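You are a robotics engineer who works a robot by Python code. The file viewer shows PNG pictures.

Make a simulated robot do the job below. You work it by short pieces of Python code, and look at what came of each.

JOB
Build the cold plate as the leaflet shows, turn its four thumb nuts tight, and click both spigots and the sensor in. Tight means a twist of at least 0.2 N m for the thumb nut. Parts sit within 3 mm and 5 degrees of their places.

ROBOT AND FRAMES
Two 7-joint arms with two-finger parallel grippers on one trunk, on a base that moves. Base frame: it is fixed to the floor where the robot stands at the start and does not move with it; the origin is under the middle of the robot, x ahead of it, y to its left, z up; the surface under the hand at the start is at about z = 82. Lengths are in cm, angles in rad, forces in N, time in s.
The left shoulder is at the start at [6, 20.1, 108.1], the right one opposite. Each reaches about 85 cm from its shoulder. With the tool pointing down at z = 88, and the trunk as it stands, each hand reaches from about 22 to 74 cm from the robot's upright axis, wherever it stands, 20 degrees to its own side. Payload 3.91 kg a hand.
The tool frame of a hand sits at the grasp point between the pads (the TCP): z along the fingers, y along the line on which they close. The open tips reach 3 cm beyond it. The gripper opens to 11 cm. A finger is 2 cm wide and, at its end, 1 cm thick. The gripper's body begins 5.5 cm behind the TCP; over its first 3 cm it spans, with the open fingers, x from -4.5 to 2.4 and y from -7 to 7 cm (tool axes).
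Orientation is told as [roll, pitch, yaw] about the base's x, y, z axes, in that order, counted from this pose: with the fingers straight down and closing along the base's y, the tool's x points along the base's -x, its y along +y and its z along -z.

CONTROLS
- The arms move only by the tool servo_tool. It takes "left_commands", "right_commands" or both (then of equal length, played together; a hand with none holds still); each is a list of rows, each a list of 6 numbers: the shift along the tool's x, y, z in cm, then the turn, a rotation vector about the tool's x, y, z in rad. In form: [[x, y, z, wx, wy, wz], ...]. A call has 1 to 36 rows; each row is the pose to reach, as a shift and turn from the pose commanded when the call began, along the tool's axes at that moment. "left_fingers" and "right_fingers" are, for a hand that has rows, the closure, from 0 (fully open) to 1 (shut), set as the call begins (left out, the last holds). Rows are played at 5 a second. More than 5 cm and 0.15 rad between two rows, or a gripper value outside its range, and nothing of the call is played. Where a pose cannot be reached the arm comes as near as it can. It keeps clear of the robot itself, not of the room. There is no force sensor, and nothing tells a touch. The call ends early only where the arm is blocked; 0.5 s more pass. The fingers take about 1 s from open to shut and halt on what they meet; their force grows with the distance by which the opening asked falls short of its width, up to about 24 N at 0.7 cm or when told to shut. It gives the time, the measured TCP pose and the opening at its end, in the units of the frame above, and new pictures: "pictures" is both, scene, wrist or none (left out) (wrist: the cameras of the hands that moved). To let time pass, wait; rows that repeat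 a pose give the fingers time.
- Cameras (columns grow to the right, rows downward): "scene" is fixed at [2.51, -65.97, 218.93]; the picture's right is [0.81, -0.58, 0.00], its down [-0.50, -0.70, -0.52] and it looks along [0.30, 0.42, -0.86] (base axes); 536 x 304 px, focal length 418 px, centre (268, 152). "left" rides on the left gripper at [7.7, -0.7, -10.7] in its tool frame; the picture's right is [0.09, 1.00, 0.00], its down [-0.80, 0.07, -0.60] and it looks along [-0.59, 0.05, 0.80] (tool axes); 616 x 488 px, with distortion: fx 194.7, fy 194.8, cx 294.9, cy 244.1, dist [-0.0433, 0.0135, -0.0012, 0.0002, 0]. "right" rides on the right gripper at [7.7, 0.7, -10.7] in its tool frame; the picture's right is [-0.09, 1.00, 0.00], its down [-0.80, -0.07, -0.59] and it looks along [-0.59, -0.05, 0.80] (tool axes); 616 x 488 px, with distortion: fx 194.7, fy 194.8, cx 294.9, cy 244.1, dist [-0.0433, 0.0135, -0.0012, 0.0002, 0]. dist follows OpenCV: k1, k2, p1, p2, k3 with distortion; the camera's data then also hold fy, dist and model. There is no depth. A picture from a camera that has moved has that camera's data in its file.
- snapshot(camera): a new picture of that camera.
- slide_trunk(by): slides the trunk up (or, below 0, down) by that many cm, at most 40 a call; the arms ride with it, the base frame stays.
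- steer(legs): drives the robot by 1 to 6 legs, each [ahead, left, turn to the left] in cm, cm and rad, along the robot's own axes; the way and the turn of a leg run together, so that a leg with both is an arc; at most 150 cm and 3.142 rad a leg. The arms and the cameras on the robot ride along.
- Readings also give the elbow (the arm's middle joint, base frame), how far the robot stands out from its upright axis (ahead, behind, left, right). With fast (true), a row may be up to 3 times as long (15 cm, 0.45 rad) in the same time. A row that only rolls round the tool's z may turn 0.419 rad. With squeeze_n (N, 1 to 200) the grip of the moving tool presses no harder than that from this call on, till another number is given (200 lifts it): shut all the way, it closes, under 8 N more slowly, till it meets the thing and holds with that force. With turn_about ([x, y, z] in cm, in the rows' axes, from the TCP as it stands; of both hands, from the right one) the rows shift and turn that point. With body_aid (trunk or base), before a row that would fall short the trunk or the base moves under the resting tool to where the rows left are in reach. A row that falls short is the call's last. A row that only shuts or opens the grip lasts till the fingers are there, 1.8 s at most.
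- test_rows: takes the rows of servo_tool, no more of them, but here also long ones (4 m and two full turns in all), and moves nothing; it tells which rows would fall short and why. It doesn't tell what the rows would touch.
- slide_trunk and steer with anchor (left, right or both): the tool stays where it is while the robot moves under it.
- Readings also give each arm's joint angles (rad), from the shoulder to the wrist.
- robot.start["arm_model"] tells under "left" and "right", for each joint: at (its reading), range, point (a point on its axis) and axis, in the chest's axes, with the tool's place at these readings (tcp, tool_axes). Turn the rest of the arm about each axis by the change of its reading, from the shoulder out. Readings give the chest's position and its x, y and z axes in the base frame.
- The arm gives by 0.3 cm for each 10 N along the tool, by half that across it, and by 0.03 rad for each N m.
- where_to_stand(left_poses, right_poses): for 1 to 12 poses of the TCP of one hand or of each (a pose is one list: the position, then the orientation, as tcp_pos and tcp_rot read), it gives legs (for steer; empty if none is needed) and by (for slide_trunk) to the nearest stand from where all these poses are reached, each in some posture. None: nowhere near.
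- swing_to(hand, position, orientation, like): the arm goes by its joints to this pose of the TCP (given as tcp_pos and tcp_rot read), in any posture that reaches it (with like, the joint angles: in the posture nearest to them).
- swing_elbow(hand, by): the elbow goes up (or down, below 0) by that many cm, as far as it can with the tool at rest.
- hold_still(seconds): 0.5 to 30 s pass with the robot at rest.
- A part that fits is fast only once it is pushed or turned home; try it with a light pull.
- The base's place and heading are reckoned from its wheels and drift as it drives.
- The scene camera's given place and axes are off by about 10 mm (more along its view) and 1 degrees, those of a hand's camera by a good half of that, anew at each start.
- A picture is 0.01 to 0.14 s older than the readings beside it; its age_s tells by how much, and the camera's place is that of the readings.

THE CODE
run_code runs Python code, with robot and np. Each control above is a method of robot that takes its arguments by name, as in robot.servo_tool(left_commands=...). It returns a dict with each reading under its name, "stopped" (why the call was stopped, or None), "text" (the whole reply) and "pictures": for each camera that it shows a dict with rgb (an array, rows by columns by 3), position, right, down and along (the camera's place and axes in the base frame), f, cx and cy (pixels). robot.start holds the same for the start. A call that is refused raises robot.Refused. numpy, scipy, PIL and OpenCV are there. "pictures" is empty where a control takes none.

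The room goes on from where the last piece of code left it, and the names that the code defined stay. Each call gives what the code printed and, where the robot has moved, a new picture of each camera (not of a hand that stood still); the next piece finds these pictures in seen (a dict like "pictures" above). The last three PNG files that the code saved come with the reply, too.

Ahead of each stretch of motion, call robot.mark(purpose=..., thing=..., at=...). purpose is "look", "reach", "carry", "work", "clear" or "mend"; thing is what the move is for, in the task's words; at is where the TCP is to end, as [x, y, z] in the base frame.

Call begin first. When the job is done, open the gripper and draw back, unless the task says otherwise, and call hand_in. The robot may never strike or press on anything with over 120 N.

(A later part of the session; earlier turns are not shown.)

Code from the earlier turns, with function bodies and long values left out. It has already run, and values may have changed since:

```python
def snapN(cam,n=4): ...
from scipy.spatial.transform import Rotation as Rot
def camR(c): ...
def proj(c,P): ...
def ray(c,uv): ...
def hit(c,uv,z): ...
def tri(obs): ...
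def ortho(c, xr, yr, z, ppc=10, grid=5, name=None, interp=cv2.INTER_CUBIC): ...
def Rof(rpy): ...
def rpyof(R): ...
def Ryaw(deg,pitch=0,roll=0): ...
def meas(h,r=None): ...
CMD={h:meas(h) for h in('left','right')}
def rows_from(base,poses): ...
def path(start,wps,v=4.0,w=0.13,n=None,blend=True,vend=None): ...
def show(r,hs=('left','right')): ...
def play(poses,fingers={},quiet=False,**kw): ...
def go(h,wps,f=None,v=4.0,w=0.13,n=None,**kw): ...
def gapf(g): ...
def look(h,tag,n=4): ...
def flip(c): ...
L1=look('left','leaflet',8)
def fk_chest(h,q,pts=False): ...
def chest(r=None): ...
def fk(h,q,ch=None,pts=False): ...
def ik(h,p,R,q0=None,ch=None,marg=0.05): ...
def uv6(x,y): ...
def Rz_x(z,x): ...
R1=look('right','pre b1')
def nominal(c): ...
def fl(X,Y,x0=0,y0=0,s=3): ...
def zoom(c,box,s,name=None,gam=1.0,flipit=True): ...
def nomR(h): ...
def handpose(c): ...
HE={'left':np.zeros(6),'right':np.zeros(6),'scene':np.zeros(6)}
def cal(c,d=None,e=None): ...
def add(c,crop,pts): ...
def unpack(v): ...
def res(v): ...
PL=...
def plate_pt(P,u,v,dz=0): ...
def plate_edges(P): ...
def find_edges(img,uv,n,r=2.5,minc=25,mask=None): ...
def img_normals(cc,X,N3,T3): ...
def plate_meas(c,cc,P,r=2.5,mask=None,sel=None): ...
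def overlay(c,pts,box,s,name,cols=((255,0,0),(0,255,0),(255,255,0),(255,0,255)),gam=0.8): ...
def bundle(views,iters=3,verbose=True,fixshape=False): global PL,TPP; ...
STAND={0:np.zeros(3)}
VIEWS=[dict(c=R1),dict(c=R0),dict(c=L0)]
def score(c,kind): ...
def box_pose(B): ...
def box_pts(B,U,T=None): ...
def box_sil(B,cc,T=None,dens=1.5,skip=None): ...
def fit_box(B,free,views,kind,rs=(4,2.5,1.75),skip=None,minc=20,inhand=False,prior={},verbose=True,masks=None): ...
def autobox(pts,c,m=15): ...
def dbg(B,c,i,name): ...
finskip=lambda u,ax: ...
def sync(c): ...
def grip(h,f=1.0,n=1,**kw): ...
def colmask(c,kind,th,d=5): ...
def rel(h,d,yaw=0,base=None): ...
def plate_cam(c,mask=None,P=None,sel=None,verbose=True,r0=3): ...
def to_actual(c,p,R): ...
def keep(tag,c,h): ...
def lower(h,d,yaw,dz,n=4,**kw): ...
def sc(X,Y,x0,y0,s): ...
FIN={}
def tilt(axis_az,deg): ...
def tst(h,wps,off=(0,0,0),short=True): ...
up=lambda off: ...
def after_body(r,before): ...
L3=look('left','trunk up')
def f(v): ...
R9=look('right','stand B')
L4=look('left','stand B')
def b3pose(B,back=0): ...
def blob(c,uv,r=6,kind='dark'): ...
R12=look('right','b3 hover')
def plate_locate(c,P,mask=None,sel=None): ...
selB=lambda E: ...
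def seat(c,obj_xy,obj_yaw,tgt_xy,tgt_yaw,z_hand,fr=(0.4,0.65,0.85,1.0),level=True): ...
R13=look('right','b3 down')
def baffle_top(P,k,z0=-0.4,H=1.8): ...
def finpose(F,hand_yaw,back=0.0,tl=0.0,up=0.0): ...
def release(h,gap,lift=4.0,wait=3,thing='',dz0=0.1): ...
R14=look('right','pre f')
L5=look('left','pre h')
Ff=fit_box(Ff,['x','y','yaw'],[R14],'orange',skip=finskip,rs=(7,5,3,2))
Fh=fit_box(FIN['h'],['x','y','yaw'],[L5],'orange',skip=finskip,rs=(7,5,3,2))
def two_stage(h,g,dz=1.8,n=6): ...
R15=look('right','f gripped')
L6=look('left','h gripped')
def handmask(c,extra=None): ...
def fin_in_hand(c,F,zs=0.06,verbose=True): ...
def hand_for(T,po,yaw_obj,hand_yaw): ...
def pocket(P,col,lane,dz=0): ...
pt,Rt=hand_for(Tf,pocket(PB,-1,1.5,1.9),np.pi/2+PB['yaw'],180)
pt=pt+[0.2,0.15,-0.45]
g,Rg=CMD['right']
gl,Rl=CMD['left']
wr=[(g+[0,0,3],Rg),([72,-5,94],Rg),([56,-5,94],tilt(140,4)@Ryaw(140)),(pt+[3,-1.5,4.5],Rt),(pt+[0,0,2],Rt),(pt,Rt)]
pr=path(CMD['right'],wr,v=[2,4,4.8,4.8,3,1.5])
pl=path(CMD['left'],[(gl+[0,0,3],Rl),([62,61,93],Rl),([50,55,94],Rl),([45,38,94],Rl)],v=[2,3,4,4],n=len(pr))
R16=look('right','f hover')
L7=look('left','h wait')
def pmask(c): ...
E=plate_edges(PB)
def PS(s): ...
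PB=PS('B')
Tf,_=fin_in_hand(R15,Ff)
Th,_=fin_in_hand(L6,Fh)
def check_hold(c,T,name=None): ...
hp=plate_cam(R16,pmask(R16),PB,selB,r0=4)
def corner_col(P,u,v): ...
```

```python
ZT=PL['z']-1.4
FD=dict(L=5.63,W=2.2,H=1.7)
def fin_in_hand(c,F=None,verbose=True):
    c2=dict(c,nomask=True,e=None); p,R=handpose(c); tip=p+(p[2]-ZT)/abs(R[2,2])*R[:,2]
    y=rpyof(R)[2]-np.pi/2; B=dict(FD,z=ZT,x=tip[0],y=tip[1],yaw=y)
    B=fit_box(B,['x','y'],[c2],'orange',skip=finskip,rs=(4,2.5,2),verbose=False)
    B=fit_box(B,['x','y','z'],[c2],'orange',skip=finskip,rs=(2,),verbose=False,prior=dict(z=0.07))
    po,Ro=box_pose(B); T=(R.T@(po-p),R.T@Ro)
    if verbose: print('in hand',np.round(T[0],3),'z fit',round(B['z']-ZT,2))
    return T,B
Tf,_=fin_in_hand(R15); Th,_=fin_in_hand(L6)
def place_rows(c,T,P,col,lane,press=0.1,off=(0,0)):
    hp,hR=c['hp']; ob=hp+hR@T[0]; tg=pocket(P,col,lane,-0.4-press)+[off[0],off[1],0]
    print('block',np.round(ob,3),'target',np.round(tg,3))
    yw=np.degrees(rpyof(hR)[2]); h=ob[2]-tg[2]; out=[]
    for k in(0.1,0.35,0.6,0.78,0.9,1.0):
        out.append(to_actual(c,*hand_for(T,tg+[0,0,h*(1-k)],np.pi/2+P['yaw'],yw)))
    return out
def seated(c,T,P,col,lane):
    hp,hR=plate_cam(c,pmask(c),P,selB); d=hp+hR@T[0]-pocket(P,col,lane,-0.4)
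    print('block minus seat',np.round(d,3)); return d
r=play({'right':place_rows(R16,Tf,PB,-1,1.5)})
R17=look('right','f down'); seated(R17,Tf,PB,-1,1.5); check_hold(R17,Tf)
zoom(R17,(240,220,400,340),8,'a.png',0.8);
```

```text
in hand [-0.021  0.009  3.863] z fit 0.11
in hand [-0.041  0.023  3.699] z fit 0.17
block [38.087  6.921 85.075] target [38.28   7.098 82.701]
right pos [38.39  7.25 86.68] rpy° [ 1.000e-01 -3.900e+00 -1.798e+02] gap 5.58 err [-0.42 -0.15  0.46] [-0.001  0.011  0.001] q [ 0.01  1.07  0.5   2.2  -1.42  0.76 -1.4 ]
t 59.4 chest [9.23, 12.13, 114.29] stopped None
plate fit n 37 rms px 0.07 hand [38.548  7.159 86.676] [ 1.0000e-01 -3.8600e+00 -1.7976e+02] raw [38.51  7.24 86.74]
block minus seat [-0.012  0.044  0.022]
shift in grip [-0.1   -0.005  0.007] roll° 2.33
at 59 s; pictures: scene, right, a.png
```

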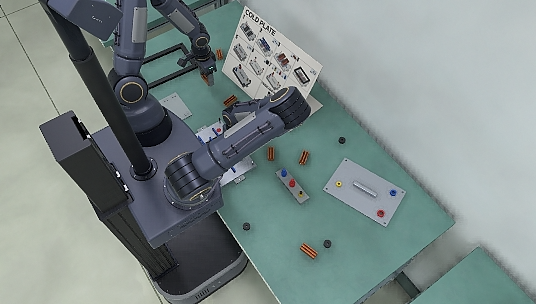

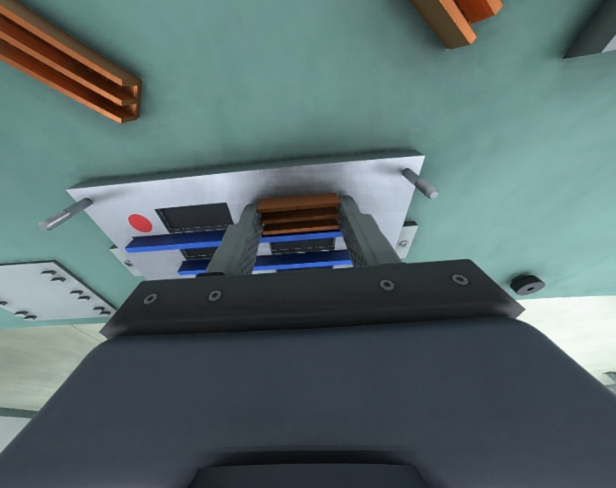

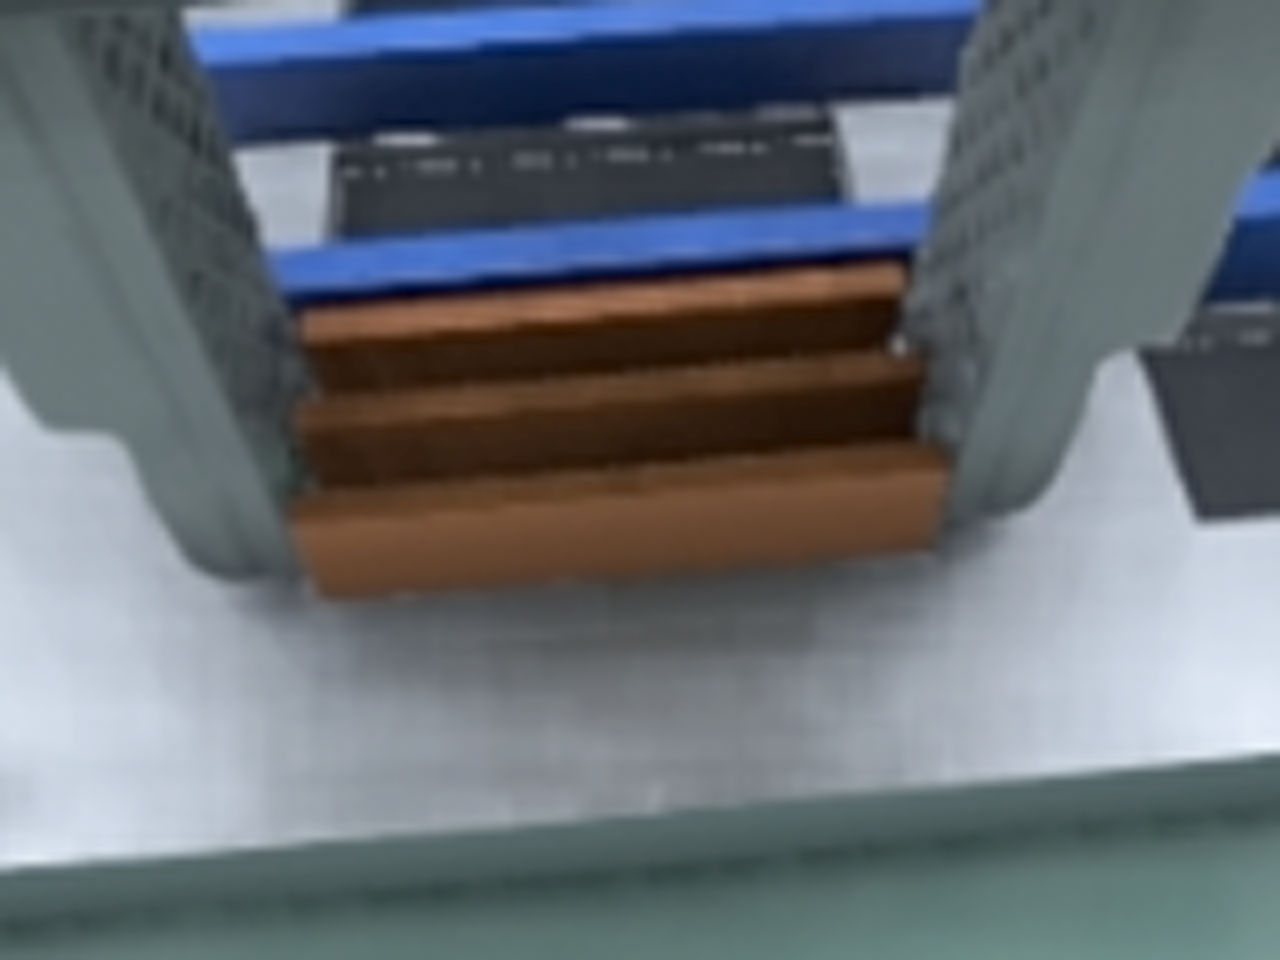

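```python
zoom(L4,(420,130,616,400),6,'a.png',1.0)
zoom(L6,(420,170,616,488),5,'b.png',1.0)
OFF=np.array([STAND['B'][0],STAND['B'][1],0])
FIN['d']=fit_box(dict(FIN['d'],**FD,z=ZT),['x','y','yaw'],[R9,R14,R15],'orange',skip=finskip,rs=(5,3,2))
FIN['g']=fit_box(dict(FIN['g'],**FD,z=ZT),['x','y','yaw'],[L4,L5,L6],'orange',skip=finskip,rs=(5,3,2))
for yw in(0,):
    pt,Rt=hand_for(Th,pocket(PB,1,1.5,1.9),np.pi/2+PB['yaw'],yw); pt=pt+[0.15,-0.15,-0.35]
    pd,Rd=finpose(FIN['d'],124,3.0)
    pr=path(rel('right',[0,0,4]),[([45,1,93],Ryaw(160)),(pd+[-1,0.5,3],Rd),(pd,Rd)],v=[4,4.5,2.5])
    pl=path(CMD['left'],[(pt+[2,6,4.5],Rt),(pt+[0,0,2],Rt),(pt,Rt)],v=[4,3,1.5])
    n=len(pr)
    pl=[CMD['left']]*3+pl+place_rows(dict(hp=pl[-1],cmd=pl[-1]),Th,PB,1,1.5,0.5)
    pr=[rel('right',[0,0,4])]+pr; pr=pr+[pr[-1]]*(len(pl)-len(pr))
    print(robot.test_rows(right_commands=rows_from(CMD['right'],pr),left_commands=rows_from(CMD['left'],pl))['text'])
```

```text
{'x': 57.825, 'y': -8.432, 'yaw': np.float64(34.26)} sd [0.014 0.007 0.004] n [13, 25, 22] rms px 0.32
{'x': 59.577, 'y': 54.565, 'yaw': np.float64(68.53)} sd [0.006 0.009 0.003] n [25, 25, 17] rms px 0.55
block [38.412 15.164 84.751] target [38.262 15.314 82.301]
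every row is in reach
at 59 s; pictures: scene, a.png, b.png
```

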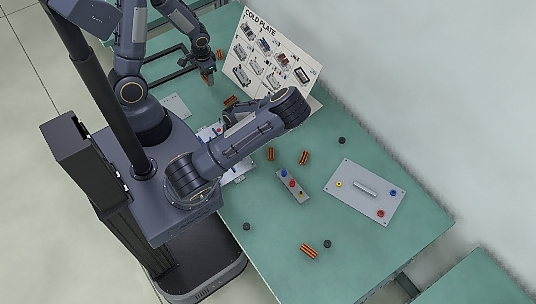

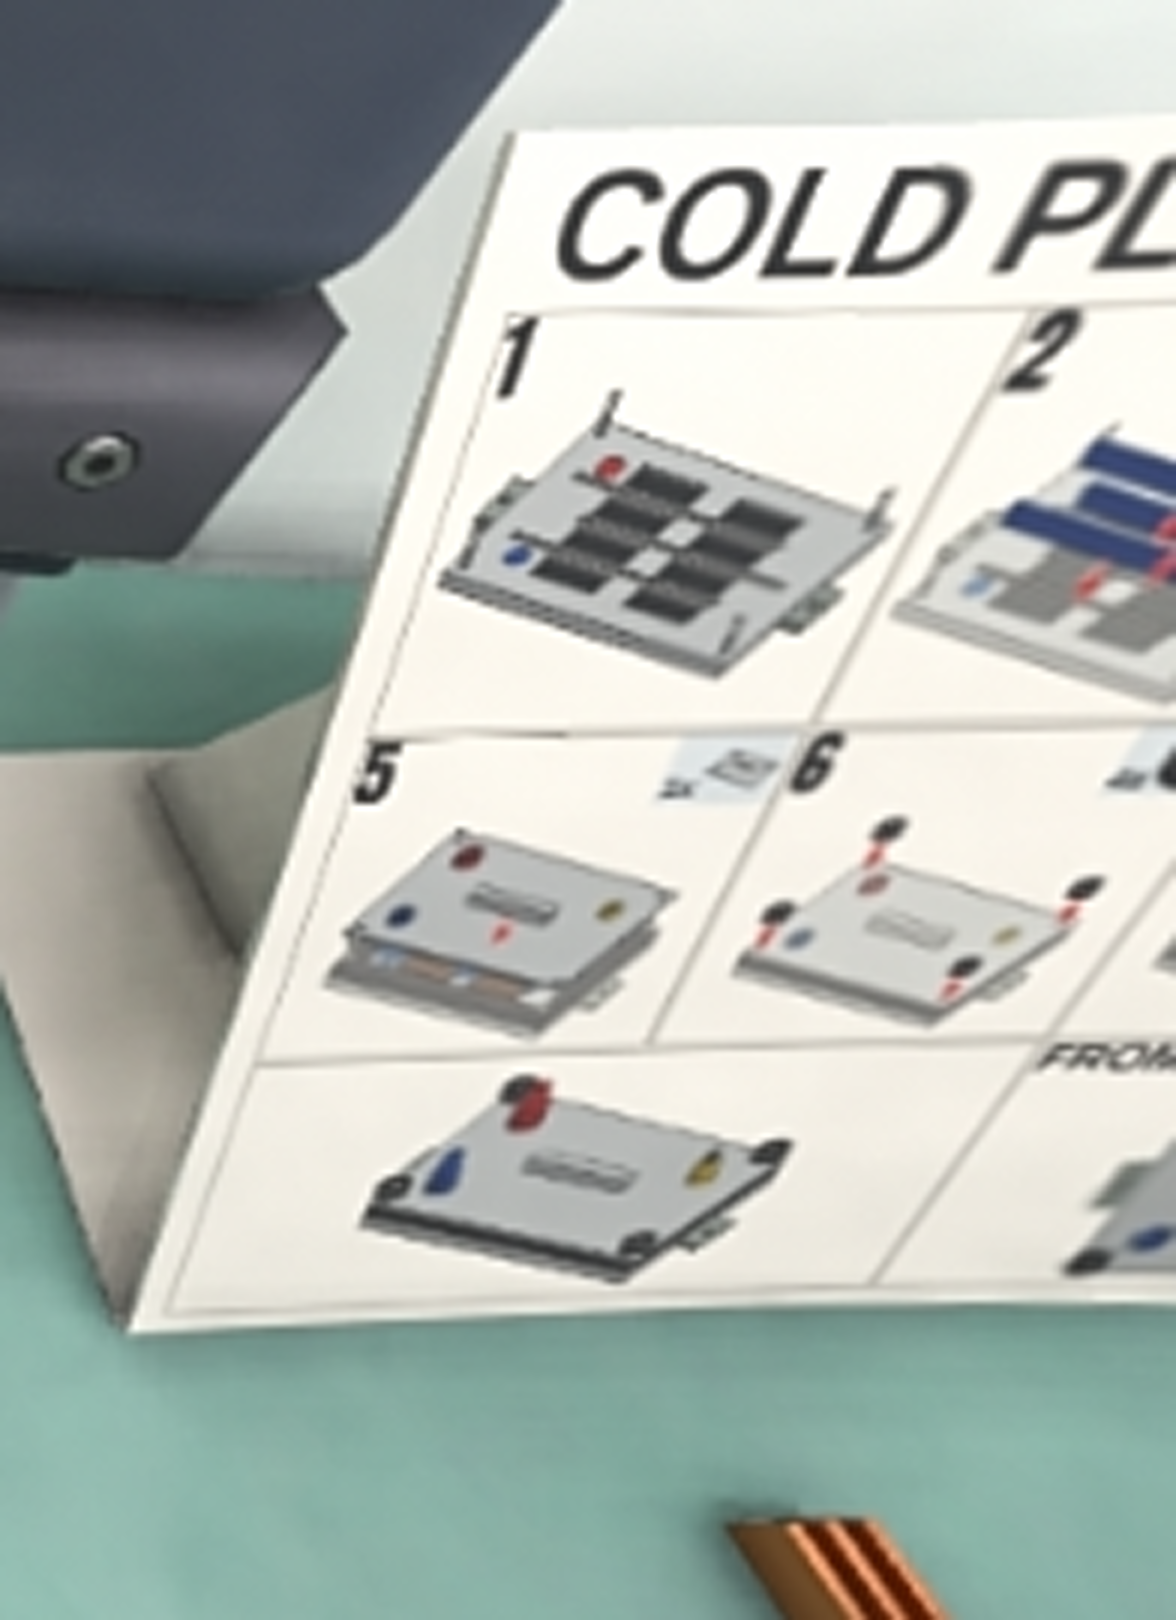

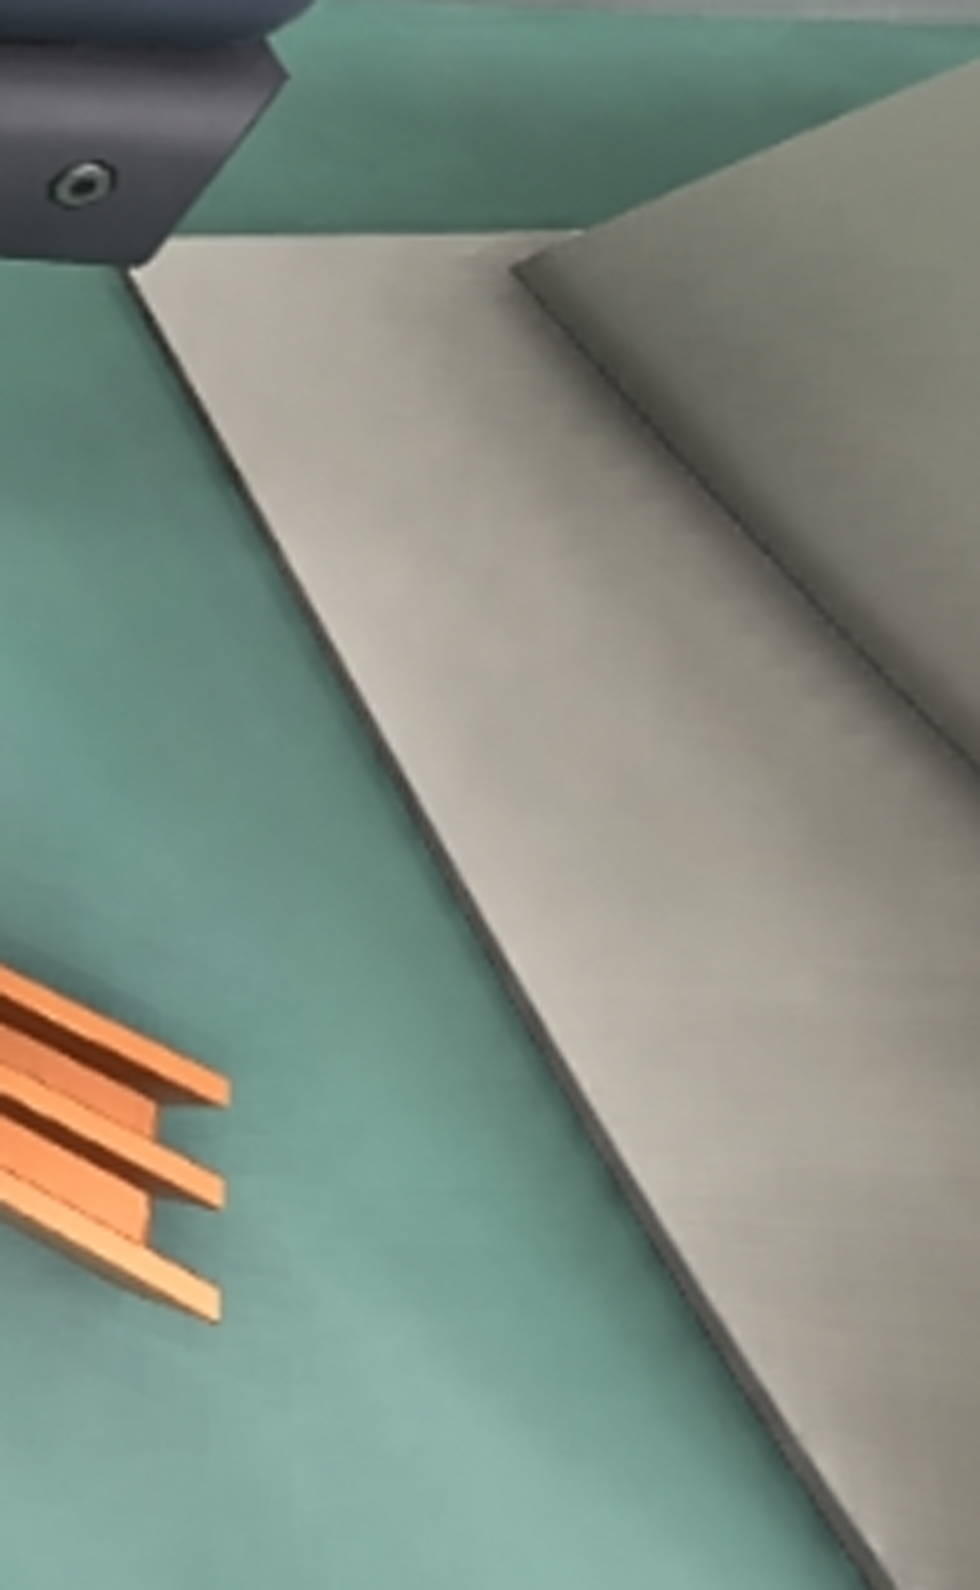

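```python
LEAF_BL=hit(cal(L4),fl(128,1333,420,130,6),ZT+0.1)
LEAF_TL=tri([(cal(L4),fl(510,131,420,130,6)),(cal(L1),fl(266,92,60,190,3.4))]); print(LEAF_BL,LEAF_TL)
release('right',6.6,thing='fin block')
robot.mark(purpose='carry',thing='fin block to the far left pocket',at=(pt-[0,0,1.9]).tolist())
pr=path(CMD['right'],[([45,1,93],Ryaw(160)),(pd+[-1,0.5,3],Rd),(pd+[0.3,0.15,-0.2],Rd)],v=[4,4.5,2.5])
pl=path(CMD['left'],[(pt+[2,6,4.5],Rt),(pt+[0,0,2],Rt),(pt,Rt)],v=[3.5,3,1.5])
r=play({'right':pr,'left':pl},{'right':gapf(7.5)})
R18=look('right','pre d'); L8=look('left','h hover')
def refit_fin(k,c):
    FIN[k]=fit_box(dict(FIN[k],**FD,z=ZT),['x','y','yaw'],[c],'orange',skip=finskip,rs=(7,5,3,2)); return FIN[k]
refit_fin('d',R18)
hp=plate_cam(L8,pmask(L8),PB,selB,r0=5); check_hold(L8,Th)
print('block',hp[0]+hp[1]@Th[0],'pocket',pocket(PB,1,1.5))
def plate_overlay(c,P,name,box=(100,190,560,440),s=4):
    E=plate_edges(P); overlay(c,[proj(cal(c,None,c['e']),plate_pt(P,E[:,0],E[:,1]))],box,s,name)
plate_overlay(L8,PB,'a.png'); dbg(FIN['d'],R18,0,'b.png')
```

```text
[55.34361748 45.73065904 81.90119246] (array([ 70.16504944,  47.91689302, 108.33251743]), [array([-0.2,  0.4]), array([ 0. , -0.3])])
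right pos [57.74 -8.49 88.58] rpy° [ 1.000e-01 -3.000e-01  1.242e+02] gap 7.47 err [-0.39 -0.21  0.08] [ 0.003  0.004 -0.001] q [ 0.37  0.92  0.46  1.7  -1.04  0.86 -1.43]
left pos [38.33 15.31 88.69] rpy° [-0.1 -0.1  0. ] gap 5.58 err [-0.02  0.17  0.24] [-0.003  0.006 -0.002] q [-0.81  0.94 -0.28  2.22 -0.27  0.21  0.89]
t 64.8 chest [9.38, 11.96, 114.17] stopped None
{'x': 58.221, 'y': -8.296, 'yaw': np.float64(34.04)} sd [0.011 0.01  0.006] n [22] rms px 0.22
plate fit n 81 rms px 0.13 hand [38.369 15.255 88.577] [-0.23 -0.18 -0.06] raw [38.27 15.15 88.57]
shift in grip [ 0.003  0.    -0.   ] roll° 0.0
block [38.42172269 15.26329166 84.87774638] pocket [38.26245077 15.31435868 83.20119246]
at 65 s; pictures: scene, right, left, a.png, b.png
```

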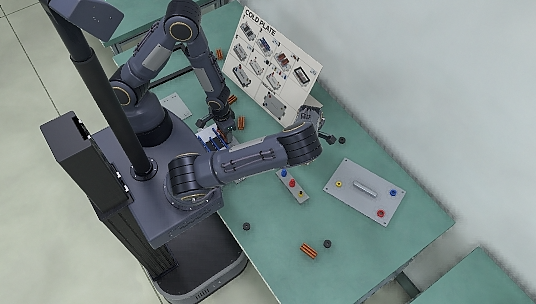

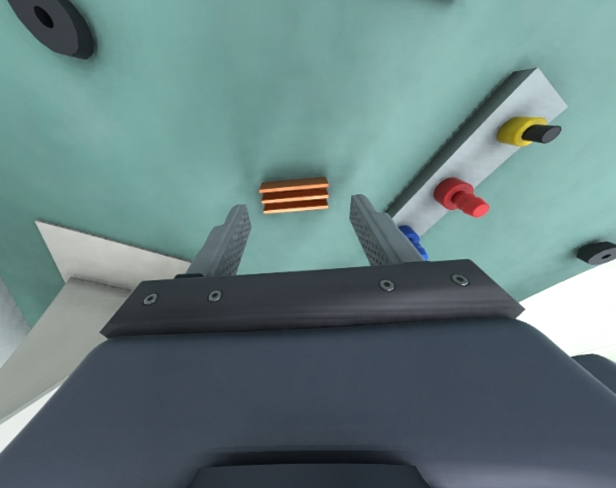

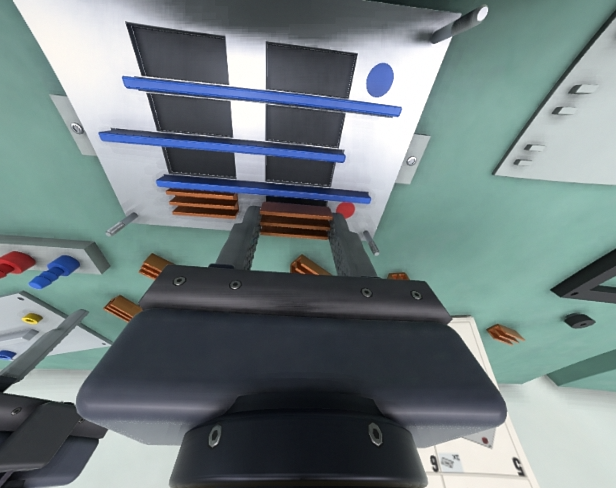

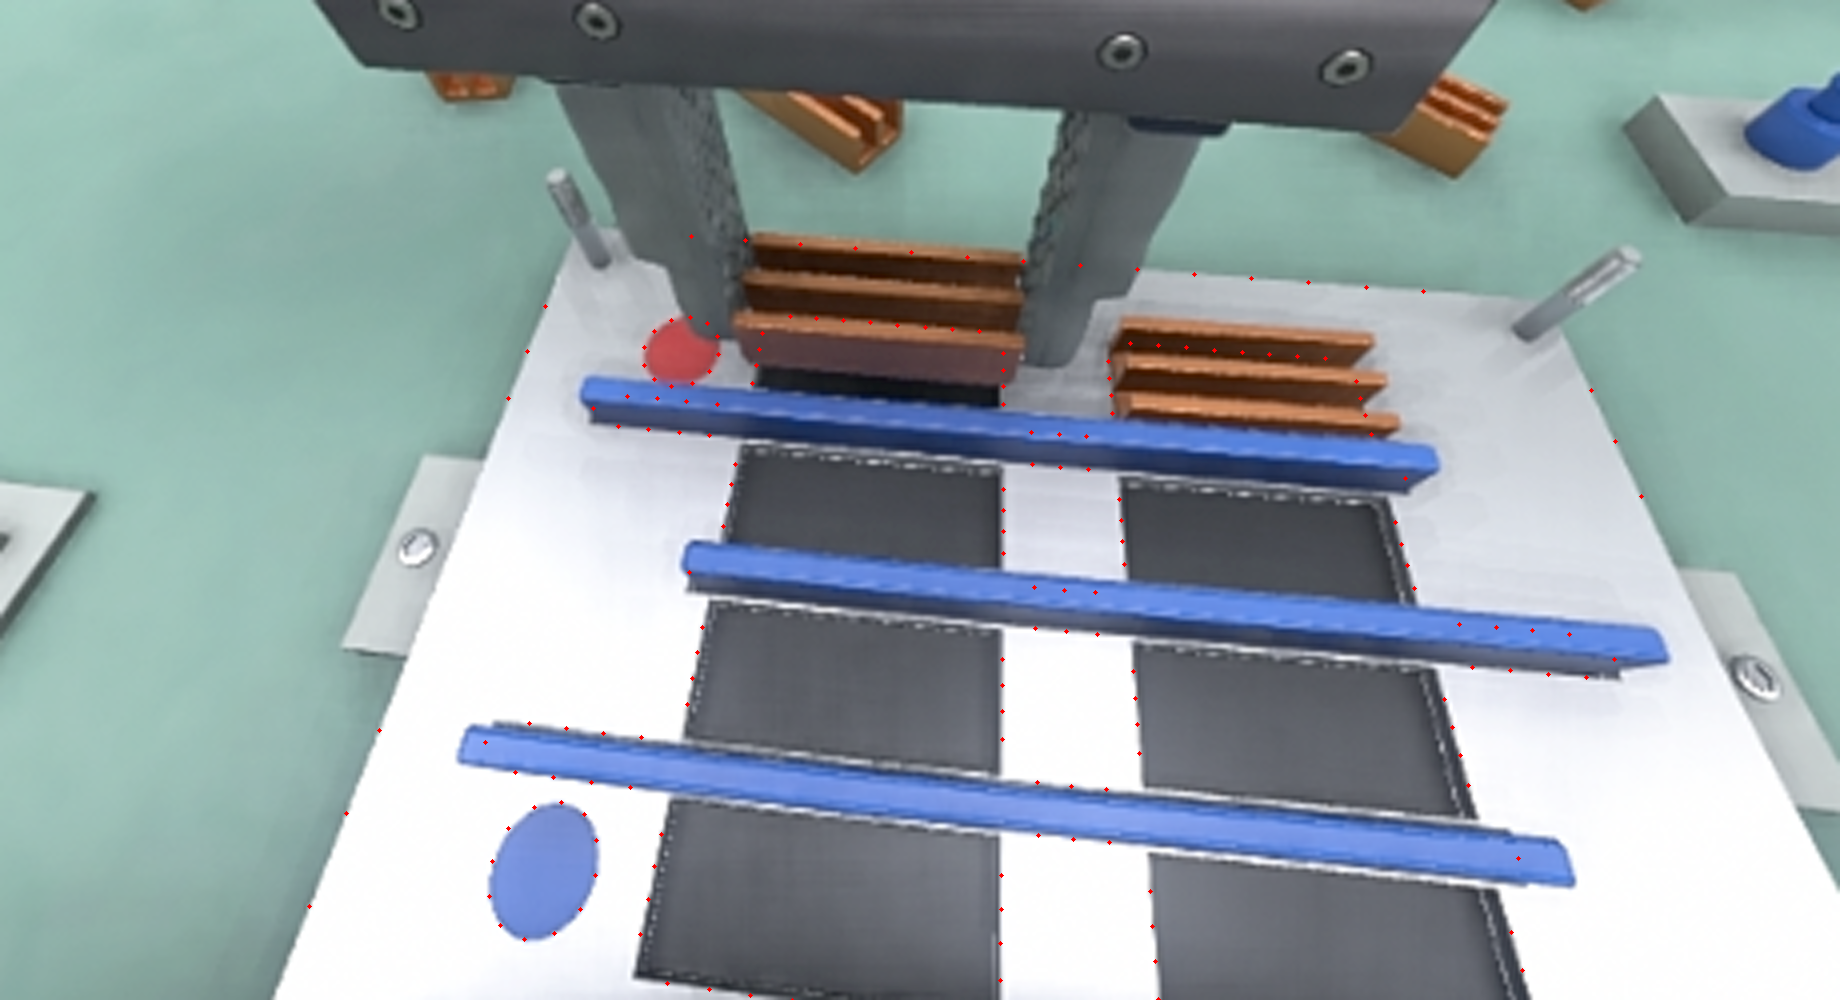

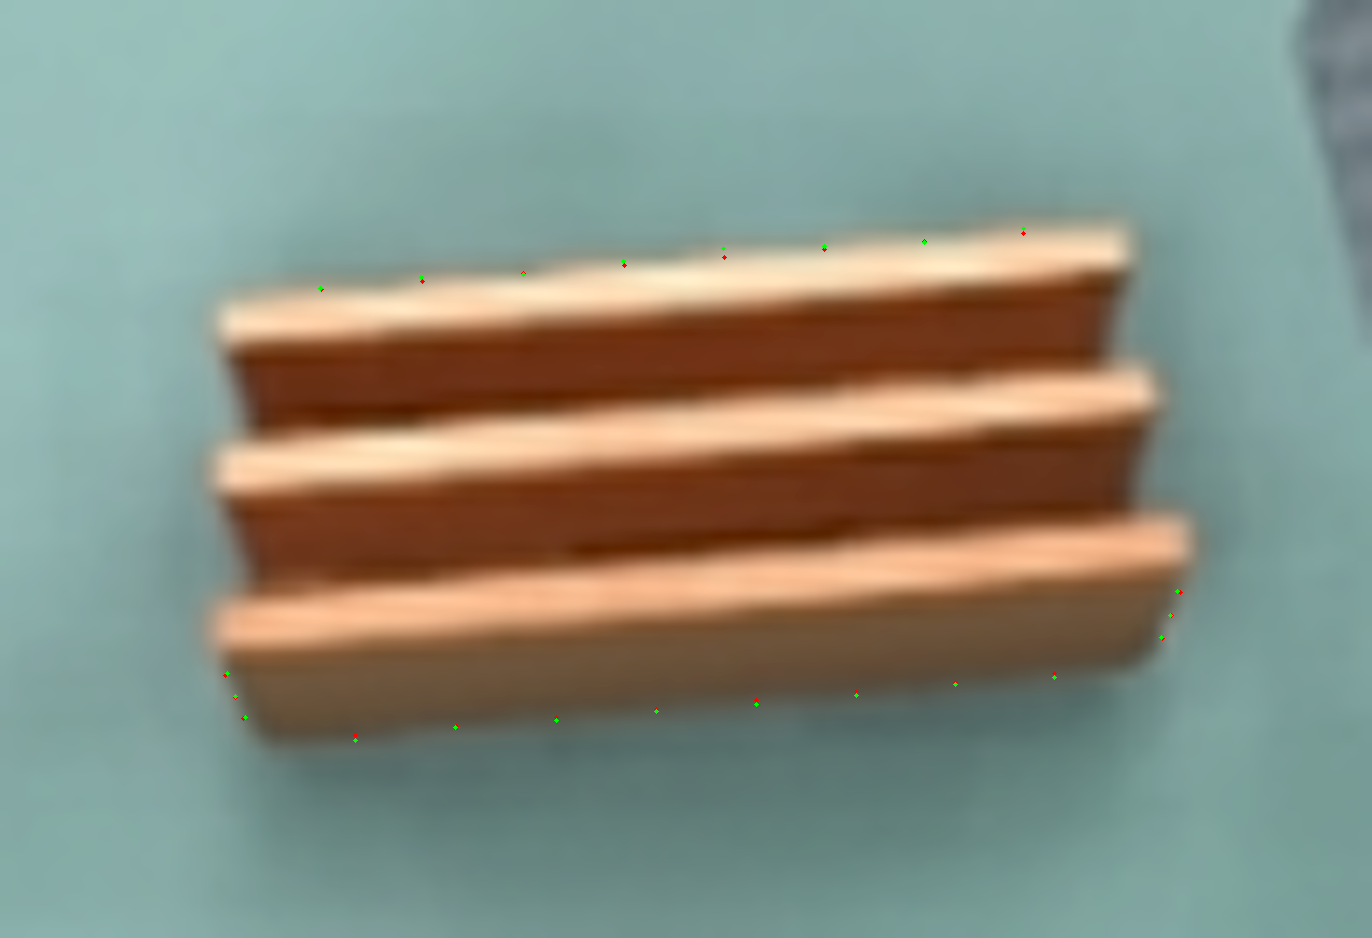

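```python
VIEWS.append(dict(c=L8,mask=pmask(L8),sel=selB,stand='B')); VIEWS.append(dict(c=R17,mask=pmask(R17),sel=selB,stand='B'))
bundle(VIEWS,iters=2,verbose=False)
for v in VIEWS: v['c']['e']=v['e'][:6]
PB=PS('B'); ZT=PL['z']-1.4; print({h:np.round(HE[h],4) for h in HE},PL['z'],STAND)
Th,_=fin_in_hand(L6); plate_cam(L8,pmask(L8),PB,selB); refit_fin('d',R18)
gr=to_actual(R18,*finpose(FIN['d'],124,0))
r=play({'left':place_rows(L8,Th,PB,1,1.5),'right':two_stage('right',gr)},{'right':gapf(6.8)})
L9=look('left','h down'); seated(L9,Th,PB,1,1.5)
zoom(L9,(220,220,470,340),7,'a.png',0.8);
```

```text
{'left': array([-0.0798,  0.1979, -0.6315, -0.0011,  0.0081, -0.0022]), 'right': array([-0.3083,  0.3908,  1.1679, -0.0072,  0.0034,  0.0033]), 'scene': array([-0.3397, -0.4189,  1.1382, -0.0061, -0.0079, -0.005 ])} 83.19926321852195 {0: array([0., 0., 0.]), 'B': array([ 0.12378909, -0.00578251,  0.00068892])}
in hand [-0.078  0.056  3.746] z fit 0.13
plate fit n 81 rms px 0.10 hand [38.316 15.218 88.602] [-0.12 -0.19  0.  ] raw [38.27 15.15 88.57]
{'x': 58.215, 'y': -8.303, 'yaw': np.float64(34.04)} sd [0.011 0.01  0.006] n [22] rms px 0.21
block [38.406 15.267 84.856] target [38.239 15.313 82.699]
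left pos [38.18 15.29 86.68] rpy° [ 0.2 -0.6  0.2] gap 5.58 err [0.02 0.11 0.39] [-0.    -0.    -0.001] q [-0.82  1.02 -0.3   2.22 -0.26  0.13  0.9 ]
right pos [58.01 -8.47 85.62] rpy° [1.000e-01 1.000e-01 1.243e+02] gap 6.79 err [-0.35 -0.33  0.18] [0.002 0.007 0.005] q [ 0.36  0.99  0.41  1.68 -1.09  0.8  -1.4 ]
t 66.2 chest [9.4, 11.95, 114.18] stopped None
plate fit n 78 rms px 0.11 hand [38.121 15.273 86.547] [ 0.17 -0.71  0.12] raw [38.06 15.26 86.7 ]
block minus seat [0.007 0.028 0.003]
at 66 s; pictures: scene, right, left, a.png
```

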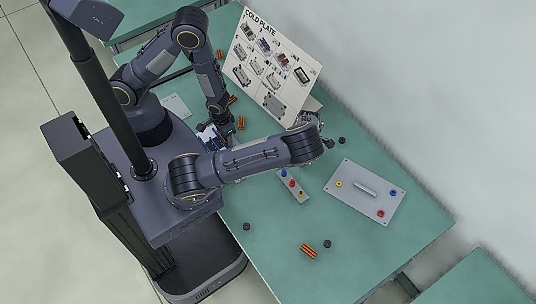

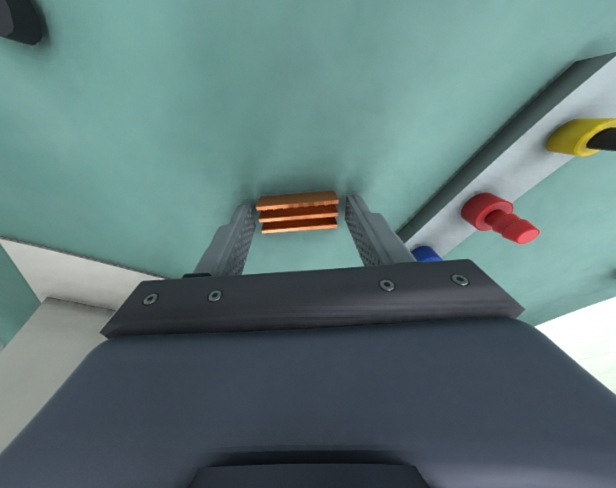

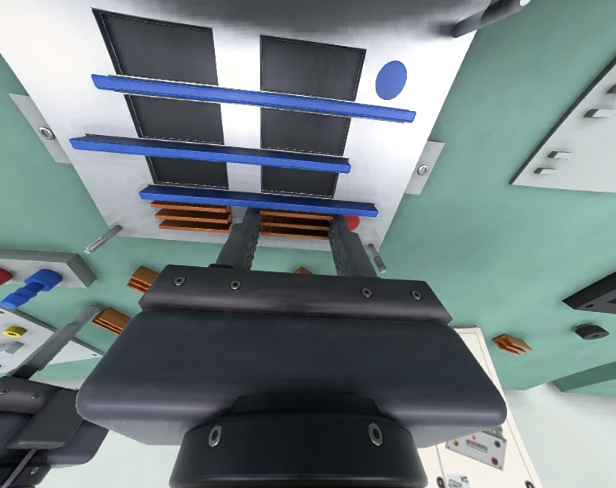

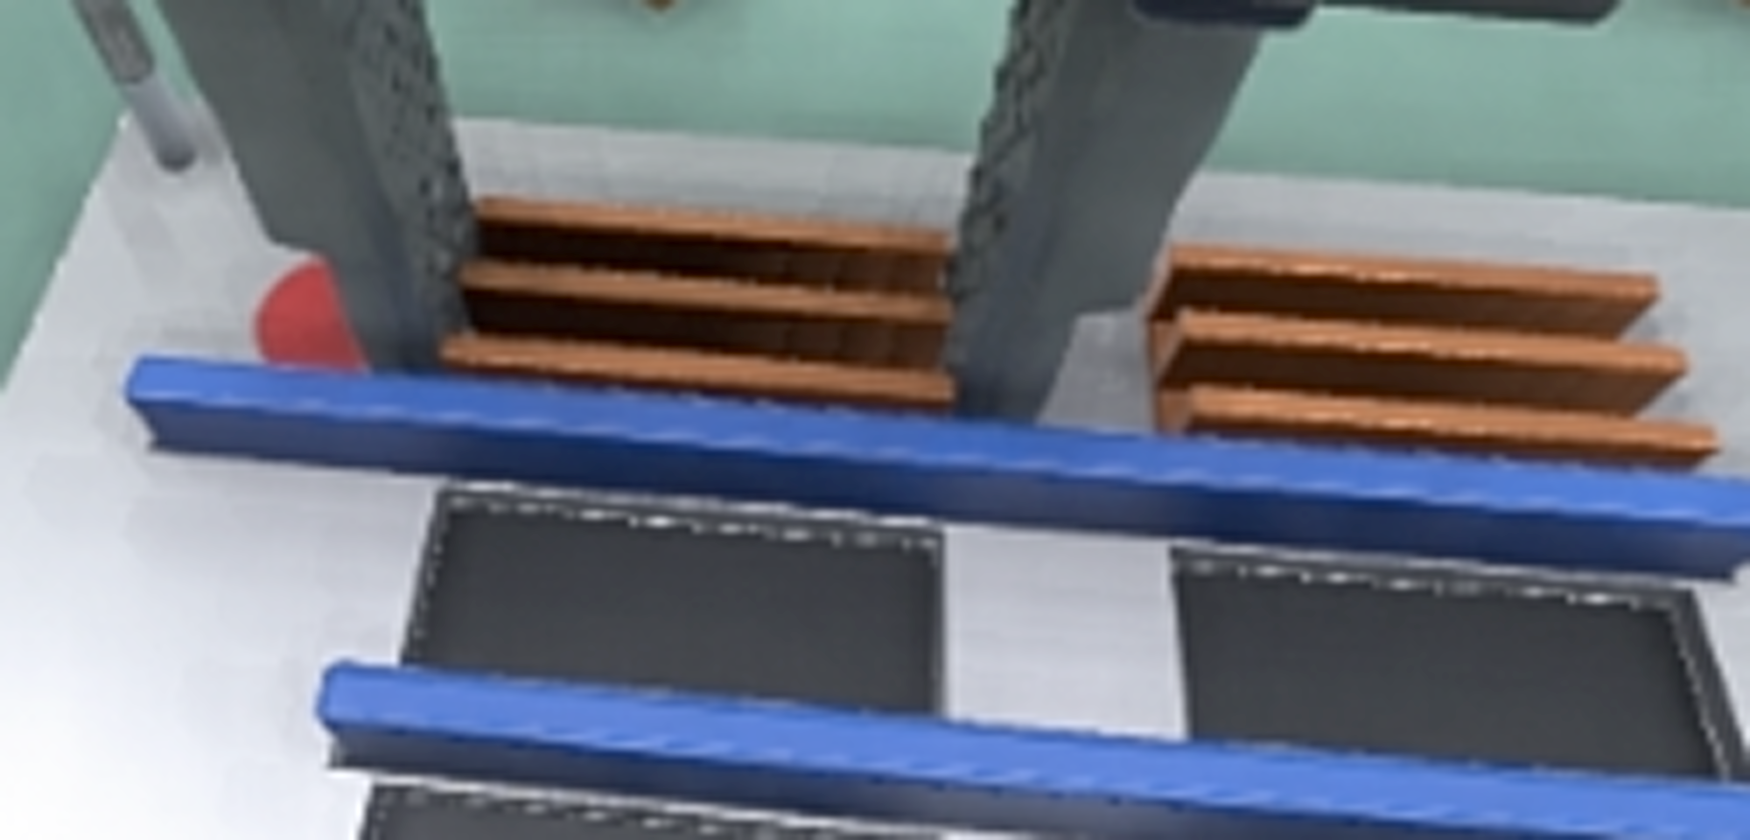

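```python
def release_and_grip(hr,hg,gap=6.6,lift=4.0,thing='fin block'):
    robot.mark(purpose='clear',thing=thing,at=(CMD[hr][0]+[0,0,lift]).tolist())
    ps=[rel(hr,[0,0,0.1*(i+1)/3]) for i in range(3)]+[rel(hr,[0,0,lift*k]) for k in(0.12,0.4,0.75,1.0)]
    return play({hr:ps,hg:[CMD[hg]]*len(ps)},{hr:gapf(gap),hg:1})
r=release_and_grip('left','right')
assert 5.4<r['right_finger_gap']<5.7
R19=look('right','d gripped'); Td,_=fin_in_hand(R19)
pt,Rt=hand_for(Td,pocket(PB,-1,0.5,1.8),np.pi/2+PB['yaw'],180); pt=pt+[0.25,0.25,-0.35]
pg,Rg_=finpose(FIN['g'],-22,3.0,5)
g,Rg=CMD['right']
pr=path(CMD['right'],[(g+[0,0,3],Rg),([54,-6,93],Ryaw(130)),(pt+[3,-2,4.5],Rt),(pt+[0,0,2],Rt),(pt,Rt)],v=[2,4,4,3,1.5])
pl=path(CMD['left'],[([41,24,94],Ryaw(-3)),([49,52,94],Ryaw(-18)),(pg+[-2.5,1.5,3],Rg_),(pg+[0.2,0,-0.3],Rg_)],v=[4,4.8,3.5,2])
n=max(len(pl),len(pr)); ext=place_rows(dict(hp=pr[-1],cmd=pr[-1]),Td,PB,-1,0.5,0.5)
print(len(pr),len(pl),robot.test_rows(right_commands=rows_from(CMD['right'],pr+[pr[-1]]*(n-len(pr))+ext),left_commands=rows_from(CMD['left'],pl+[pl[-1]]*(n+6-len(pl))))['text'])
```

```text
left pos [38.13 15.37 90.5 ] rpy° [ 0.3 -0.6  0.2] gap 6.57 err [-0.03  0.19  0.21] [ 0.002 -0.    -0.001] q [-0.85  0.87 -0.3   2.24 -0.26  0.26  0.89]
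right pos [58.   -8.5  85.64] rpy° [  0.    0.3 124.4] gap 5.57 err [-0.36 -0.36  0.2 ] [0.    0.004 0.006] q [ 0.36  0.99  0.41  1.69 -1.09  0.8  -1.4 ]
t 68.5 chest [9.37, 11.96, 114.17] stopped None
in hand [0.006 0.013 3.862] z fit 0.09
block [35.302  7.344 84.649] target [35.052  7.094 82.299]
15 15 every row is in reach
at 69 s; pictures: scene, right, left
```

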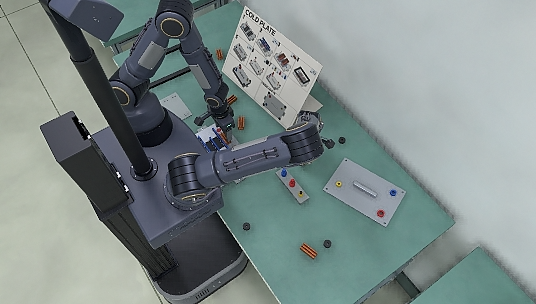

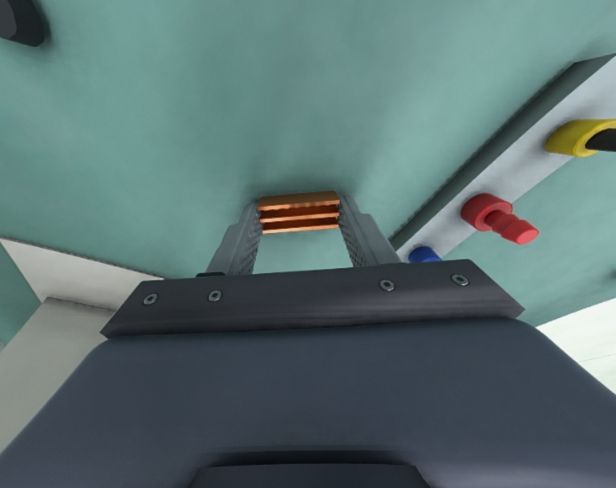

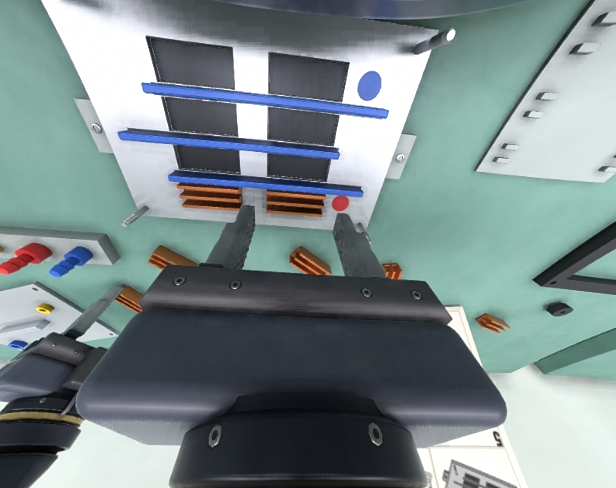

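```python
robot.mark(purpose='carry',thing='fin block to the second right pocket',at=(pt-[0,0,1.9]).tolist())
r=play({'right':pr,'left':pl},{'left':gapf(7.3)})
R20=look('right','d hover'); L10=look('left','pre g')
refit_fin('g',L10)
hp=plate_cam(R20,pmask(R20),PB,selB,r0=5); check_hold(R20,Td)
print('block',hp[0]+hp[1]@Td[0],'pocket',pocket(PB,-1,0.5))
plate_overlay(R20,PB,'a.png'); zoom(L10,(150,150,616,420),3,'b.png');
```

```text
right pos [35.01  7.26 88.86] rpy° [  -0.2    0.2 -180. ] gap 5.57 err [-0.26 -0.09  0.35] [ 0.001  0.002 -0.001] q [-0.08  1.    0.51  2.35 -1.56  0.75 -1.13]
left pos [59.2  54.93 88.81] rpy° [  0.1  -4.8 -21.4] gap 7.28 err [-0.13  0.19  0.35] [0.002 0.003 0.001] q [ 0.48  0.81 -0.05  1.46 -0.34  0.67 -0.65]
t 72.7 chest [9.29, 12.17, 114.39] stopped None
{'x': 59.738, 'y': 54.63, 'yaw': np.float64(68.56)} sd [0.011 0.013 0.008] n [22] rms px 0.18
plate fit n 33 rms px 0.06 hand [35.061  7.11  88.905] [-1.7000e-01  2.8000e-01 -1.7992e+02] raw [35.    7.16 88.88]
shift in grip [-0.039  0.007 -0.   ] roll° 2.66
block [35.08613859  7.10845502 85.04274216] pocket [35.05189487  7.09444592 83.19926322]
at 73 s; pictures: scene, right, left, a.png, b.png
```

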